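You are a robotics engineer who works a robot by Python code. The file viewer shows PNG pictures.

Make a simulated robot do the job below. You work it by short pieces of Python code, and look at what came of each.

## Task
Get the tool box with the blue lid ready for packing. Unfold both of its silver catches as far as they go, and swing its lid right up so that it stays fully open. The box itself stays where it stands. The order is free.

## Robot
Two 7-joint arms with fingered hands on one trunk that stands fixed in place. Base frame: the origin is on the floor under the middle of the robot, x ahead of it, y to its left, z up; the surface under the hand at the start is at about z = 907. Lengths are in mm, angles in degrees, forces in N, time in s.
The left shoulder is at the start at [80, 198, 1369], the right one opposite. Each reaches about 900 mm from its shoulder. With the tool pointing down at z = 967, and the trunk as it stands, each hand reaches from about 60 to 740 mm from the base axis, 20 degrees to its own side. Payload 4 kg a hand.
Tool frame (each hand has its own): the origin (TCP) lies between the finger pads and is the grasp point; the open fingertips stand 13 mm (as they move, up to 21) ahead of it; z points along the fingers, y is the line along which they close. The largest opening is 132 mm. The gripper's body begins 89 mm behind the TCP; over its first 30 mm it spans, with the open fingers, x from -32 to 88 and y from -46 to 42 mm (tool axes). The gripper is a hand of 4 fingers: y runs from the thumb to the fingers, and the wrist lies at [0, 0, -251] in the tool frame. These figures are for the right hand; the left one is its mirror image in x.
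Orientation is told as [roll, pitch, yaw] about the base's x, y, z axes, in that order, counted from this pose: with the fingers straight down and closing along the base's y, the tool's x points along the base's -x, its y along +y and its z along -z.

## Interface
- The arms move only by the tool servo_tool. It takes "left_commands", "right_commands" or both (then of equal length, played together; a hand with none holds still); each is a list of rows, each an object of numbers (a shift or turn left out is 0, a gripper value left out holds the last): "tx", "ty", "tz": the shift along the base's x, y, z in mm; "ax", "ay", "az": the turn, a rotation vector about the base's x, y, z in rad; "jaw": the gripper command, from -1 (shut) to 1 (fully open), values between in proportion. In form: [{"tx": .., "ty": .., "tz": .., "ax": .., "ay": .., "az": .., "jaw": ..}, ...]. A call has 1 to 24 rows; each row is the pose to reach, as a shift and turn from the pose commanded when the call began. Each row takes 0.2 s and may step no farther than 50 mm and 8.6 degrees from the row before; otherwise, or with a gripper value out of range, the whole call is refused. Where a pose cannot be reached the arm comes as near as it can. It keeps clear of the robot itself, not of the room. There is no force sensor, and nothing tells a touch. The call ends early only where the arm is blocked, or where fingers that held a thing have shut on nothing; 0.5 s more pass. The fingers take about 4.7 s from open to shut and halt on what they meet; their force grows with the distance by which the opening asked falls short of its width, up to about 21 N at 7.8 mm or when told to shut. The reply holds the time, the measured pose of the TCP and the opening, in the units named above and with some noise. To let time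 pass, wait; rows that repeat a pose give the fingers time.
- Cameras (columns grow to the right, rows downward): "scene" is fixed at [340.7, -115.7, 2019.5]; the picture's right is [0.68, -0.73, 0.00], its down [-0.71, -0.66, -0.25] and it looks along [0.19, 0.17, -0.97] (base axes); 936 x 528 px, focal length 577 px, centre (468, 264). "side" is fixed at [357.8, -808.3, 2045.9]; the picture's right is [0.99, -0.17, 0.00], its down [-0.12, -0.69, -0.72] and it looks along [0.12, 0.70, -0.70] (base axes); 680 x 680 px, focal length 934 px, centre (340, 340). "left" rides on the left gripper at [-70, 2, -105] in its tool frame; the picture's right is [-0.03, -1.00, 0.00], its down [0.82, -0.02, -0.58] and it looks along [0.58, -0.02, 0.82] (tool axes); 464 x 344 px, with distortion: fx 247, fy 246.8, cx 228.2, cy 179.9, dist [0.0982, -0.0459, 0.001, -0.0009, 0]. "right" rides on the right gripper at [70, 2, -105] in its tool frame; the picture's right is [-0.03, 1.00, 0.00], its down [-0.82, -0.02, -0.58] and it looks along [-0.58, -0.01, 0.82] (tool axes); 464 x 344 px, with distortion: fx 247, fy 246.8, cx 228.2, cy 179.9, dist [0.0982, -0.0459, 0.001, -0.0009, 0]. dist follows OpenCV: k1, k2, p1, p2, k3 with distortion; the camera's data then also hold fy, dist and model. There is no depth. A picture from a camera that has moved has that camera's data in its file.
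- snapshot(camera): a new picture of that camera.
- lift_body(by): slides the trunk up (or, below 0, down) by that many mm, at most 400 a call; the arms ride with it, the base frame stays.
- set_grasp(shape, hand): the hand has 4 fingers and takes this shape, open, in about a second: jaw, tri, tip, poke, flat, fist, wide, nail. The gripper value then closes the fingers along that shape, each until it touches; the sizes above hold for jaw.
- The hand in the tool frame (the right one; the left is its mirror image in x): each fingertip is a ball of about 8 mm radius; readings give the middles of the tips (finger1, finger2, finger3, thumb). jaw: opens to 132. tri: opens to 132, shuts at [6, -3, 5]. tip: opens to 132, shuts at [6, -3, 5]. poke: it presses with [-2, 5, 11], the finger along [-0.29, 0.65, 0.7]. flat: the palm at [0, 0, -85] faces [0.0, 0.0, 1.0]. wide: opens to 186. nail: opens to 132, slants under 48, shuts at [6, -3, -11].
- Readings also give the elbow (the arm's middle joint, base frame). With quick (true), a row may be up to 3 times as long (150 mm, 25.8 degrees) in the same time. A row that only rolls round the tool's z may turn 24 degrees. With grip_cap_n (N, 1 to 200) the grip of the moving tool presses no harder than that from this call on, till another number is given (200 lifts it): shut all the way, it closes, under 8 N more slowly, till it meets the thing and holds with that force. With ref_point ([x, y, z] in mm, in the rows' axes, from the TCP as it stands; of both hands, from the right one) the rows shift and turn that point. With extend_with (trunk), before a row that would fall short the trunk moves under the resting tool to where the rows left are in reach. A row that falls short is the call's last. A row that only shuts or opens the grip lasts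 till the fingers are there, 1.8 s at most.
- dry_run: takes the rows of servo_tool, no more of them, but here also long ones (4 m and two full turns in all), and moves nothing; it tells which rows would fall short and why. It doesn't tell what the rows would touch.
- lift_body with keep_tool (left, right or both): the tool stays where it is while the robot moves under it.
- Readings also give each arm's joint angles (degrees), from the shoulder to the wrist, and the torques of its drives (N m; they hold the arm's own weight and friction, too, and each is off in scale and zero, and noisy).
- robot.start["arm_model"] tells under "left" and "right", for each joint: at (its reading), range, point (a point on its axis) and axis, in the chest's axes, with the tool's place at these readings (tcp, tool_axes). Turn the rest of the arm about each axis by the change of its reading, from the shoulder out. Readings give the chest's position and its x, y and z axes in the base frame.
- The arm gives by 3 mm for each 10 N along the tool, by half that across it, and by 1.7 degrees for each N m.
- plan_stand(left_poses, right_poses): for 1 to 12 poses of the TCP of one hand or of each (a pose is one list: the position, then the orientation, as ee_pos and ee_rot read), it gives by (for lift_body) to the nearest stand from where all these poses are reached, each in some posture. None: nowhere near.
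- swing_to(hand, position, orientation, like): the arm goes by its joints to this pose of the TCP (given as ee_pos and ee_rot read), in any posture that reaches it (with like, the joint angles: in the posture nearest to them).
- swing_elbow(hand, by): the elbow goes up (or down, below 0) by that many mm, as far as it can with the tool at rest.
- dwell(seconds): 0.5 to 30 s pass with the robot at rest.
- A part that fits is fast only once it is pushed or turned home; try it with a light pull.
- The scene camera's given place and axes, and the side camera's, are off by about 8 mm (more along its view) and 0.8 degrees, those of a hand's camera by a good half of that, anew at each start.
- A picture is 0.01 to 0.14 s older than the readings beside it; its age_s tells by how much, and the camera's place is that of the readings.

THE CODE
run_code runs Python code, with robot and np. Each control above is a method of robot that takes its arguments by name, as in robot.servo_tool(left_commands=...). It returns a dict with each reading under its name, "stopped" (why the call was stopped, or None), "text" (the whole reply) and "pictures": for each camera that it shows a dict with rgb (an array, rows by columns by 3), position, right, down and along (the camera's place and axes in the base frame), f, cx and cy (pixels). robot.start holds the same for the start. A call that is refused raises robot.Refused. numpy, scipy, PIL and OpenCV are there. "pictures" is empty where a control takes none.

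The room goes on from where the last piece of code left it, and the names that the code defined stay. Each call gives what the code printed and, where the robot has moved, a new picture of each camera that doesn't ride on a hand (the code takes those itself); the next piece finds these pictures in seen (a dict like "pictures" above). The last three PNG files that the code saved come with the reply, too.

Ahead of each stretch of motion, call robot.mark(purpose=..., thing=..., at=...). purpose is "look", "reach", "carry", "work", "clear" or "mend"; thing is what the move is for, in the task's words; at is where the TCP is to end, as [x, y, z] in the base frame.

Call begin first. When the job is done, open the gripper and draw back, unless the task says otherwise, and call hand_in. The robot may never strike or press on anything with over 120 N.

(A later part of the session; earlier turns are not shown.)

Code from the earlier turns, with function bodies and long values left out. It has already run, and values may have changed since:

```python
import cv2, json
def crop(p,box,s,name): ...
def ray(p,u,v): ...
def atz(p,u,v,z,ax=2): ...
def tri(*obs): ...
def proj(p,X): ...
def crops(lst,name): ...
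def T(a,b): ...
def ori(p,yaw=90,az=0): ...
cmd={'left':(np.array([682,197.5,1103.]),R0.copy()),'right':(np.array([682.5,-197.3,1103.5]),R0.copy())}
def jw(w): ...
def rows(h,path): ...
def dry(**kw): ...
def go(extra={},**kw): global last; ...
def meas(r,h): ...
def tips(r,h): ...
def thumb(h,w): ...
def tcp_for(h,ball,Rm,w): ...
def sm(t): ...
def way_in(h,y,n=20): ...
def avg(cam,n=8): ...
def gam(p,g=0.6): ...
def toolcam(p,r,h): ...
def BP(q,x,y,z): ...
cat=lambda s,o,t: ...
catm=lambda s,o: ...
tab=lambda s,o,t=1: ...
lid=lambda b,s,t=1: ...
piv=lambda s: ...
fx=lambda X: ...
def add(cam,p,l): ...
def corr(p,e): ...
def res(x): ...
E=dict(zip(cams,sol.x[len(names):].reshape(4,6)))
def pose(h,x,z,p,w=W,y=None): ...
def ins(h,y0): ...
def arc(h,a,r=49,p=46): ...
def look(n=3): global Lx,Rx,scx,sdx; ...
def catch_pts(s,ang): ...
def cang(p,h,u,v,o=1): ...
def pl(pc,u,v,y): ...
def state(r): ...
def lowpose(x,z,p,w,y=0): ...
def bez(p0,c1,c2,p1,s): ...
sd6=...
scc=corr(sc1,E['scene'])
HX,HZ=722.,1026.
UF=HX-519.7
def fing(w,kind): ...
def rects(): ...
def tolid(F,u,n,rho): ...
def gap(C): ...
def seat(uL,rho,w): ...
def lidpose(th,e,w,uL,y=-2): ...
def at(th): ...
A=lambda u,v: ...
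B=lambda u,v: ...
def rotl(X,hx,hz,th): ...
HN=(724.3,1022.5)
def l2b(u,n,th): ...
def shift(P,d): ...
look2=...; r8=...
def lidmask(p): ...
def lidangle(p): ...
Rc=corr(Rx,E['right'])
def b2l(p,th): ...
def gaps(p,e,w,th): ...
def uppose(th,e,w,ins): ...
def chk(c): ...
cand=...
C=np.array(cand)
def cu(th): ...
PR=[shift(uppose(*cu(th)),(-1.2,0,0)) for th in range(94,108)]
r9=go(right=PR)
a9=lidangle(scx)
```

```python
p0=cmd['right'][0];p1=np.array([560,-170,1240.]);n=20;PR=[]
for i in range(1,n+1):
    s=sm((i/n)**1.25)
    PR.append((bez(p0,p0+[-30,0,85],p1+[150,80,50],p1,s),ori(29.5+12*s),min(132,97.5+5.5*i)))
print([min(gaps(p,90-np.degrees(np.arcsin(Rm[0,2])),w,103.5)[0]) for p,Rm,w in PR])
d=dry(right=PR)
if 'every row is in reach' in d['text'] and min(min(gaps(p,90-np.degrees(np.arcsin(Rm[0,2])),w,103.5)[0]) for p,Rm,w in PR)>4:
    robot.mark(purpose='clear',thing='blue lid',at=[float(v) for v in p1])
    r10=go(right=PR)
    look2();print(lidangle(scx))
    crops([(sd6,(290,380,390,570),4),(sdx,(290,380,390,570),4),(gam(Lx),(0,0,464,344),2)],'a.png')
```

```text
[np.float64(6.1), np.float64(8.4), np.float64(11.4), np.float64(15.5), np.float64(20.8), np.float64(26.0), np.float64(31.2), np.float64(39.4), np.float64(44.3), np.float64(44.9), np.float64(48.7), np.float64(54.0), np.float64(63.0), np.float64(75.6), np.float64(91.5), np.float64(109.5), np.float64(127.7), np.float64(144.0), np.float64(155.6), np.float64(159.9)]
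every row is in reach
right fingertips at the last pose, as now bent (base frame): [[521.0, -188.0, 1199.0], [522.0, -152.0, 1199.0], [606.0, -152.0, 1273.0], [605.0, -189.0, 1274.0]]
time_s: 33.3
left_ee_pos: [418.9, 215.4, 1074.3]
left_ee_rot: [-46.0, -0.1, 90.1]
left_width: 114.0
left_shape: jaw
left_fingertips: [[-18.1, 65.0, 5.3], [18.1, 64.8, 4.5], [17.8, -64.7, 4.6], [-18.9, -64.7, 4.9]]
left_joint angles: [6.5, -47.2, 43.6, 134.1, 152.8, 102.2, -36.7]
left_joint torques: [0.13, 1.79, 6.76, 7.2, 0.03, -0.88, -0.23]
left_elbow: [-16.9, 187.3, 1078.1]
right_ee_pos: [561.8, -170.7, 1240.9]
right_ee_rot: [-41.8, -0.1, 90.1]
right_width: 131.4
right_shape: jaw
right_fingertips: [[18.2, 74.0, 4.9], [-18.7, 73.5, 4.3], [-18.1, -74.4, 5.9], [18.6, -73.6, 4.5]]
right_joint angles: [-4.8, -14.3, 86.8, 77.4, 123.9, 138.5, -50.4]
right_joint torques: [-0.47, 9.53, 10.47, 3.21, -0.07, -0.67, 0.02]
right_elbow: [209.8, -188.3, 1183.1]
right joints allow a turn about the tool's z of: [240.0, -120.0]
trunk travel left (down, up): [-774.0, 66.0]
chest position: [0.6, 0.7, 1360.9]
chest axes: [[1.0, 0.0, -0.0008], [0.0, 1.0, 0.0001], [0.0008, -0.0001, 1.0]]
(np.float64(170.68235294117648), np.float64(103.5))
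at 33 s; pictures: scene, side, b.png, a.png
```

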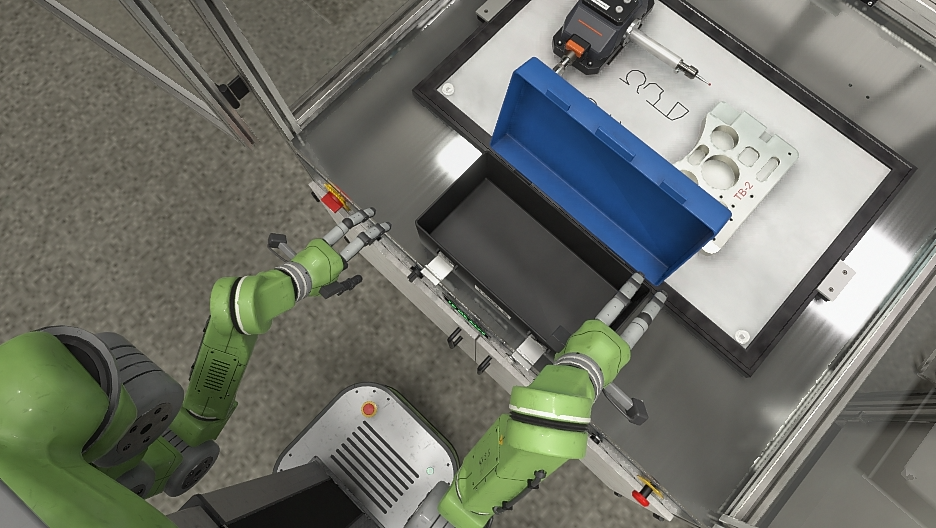

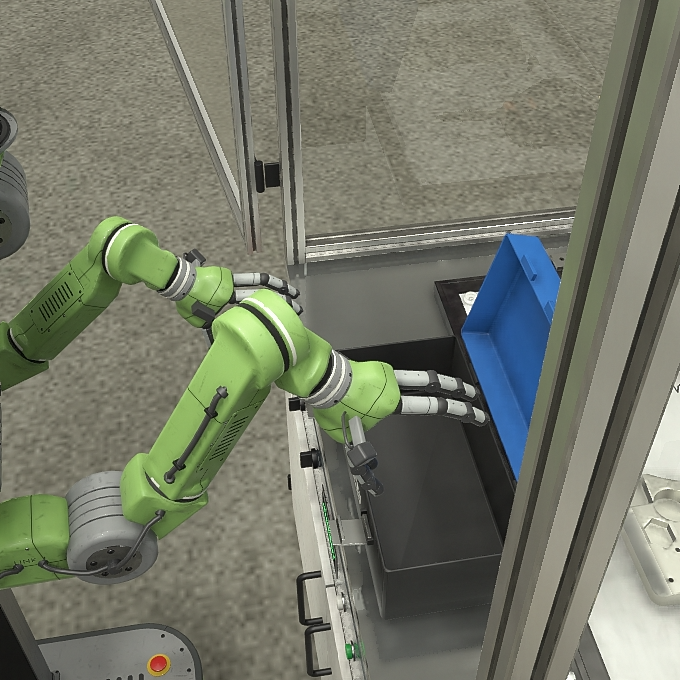

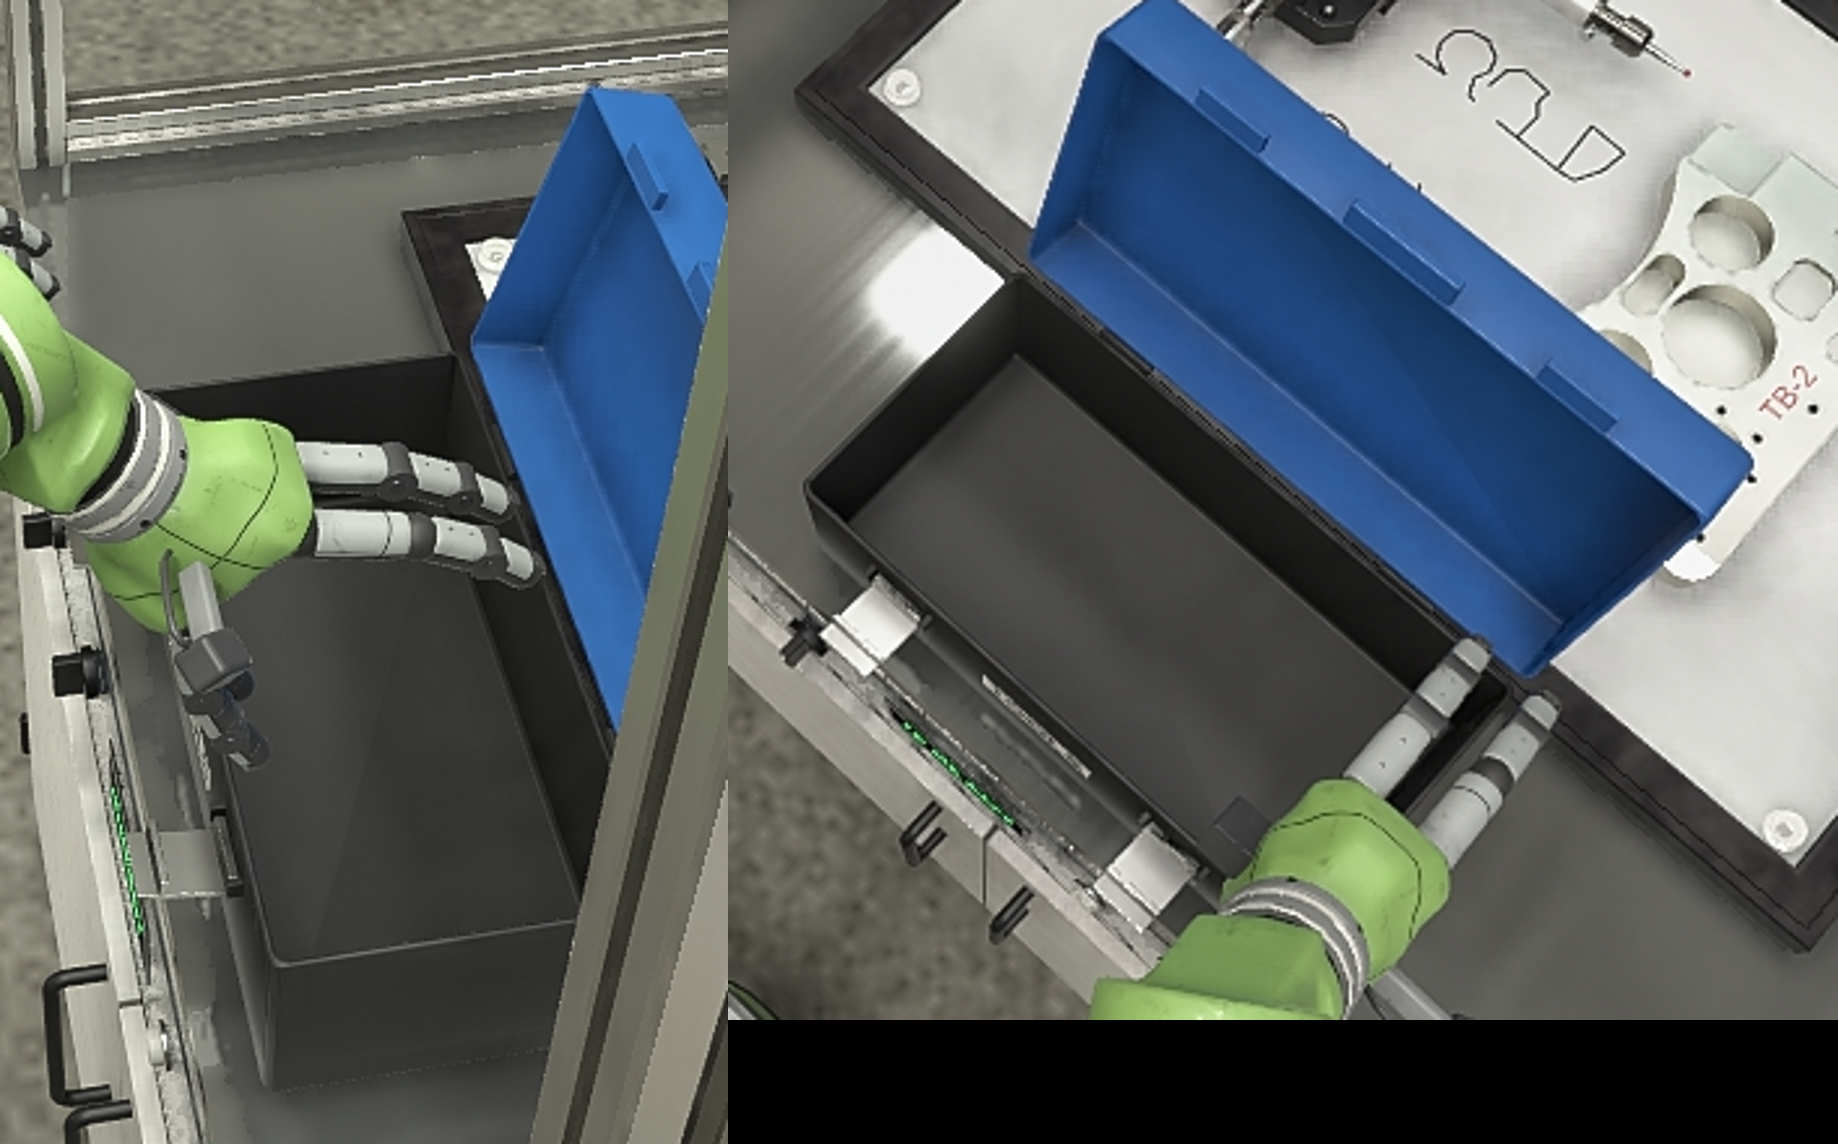

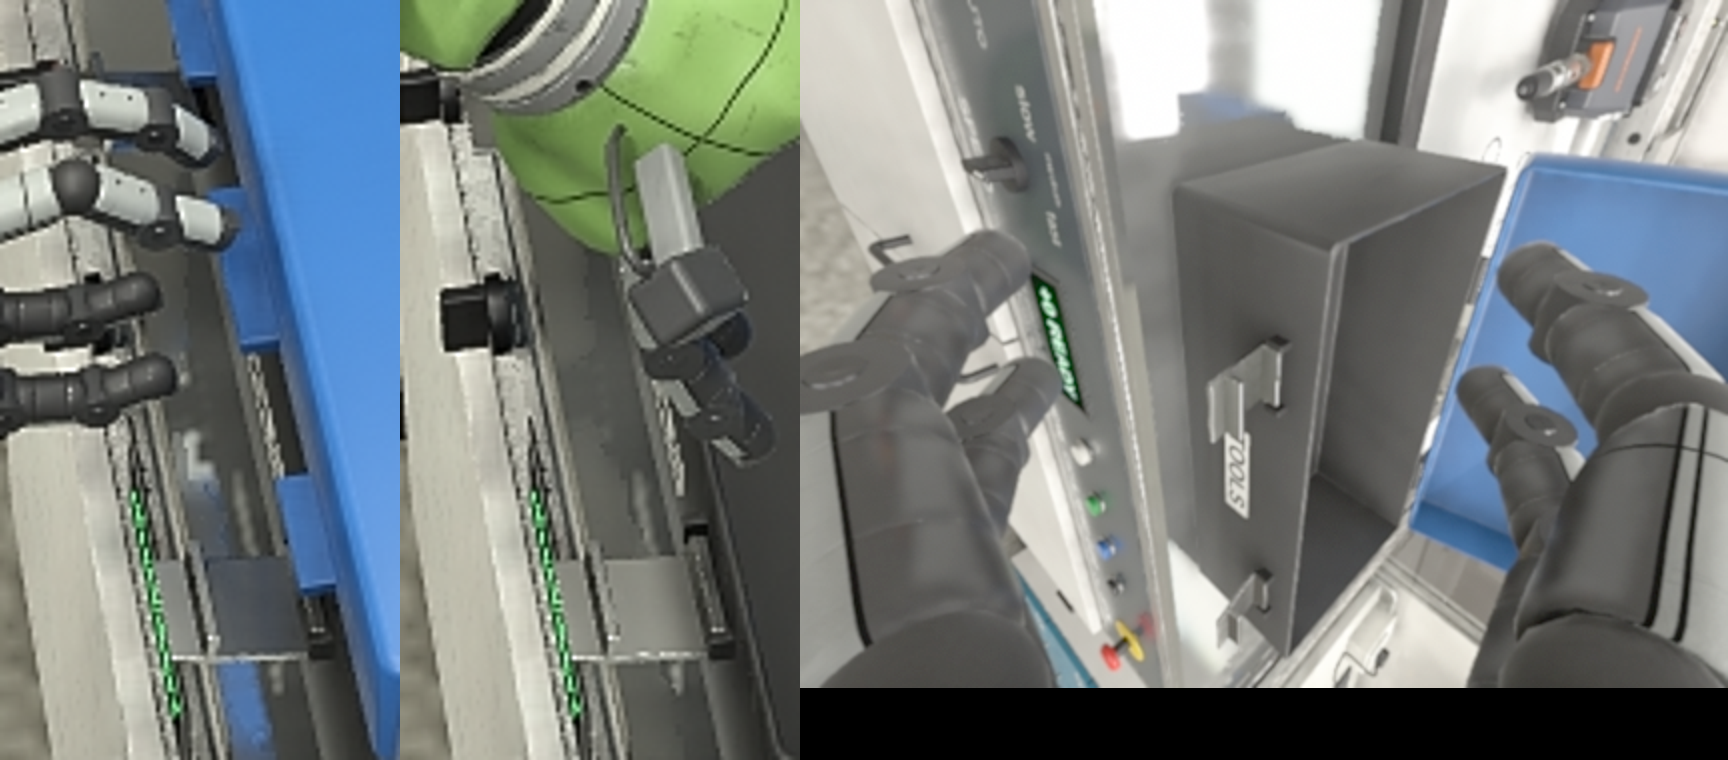

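Request:
hand_in()

```text
Handed in.
```

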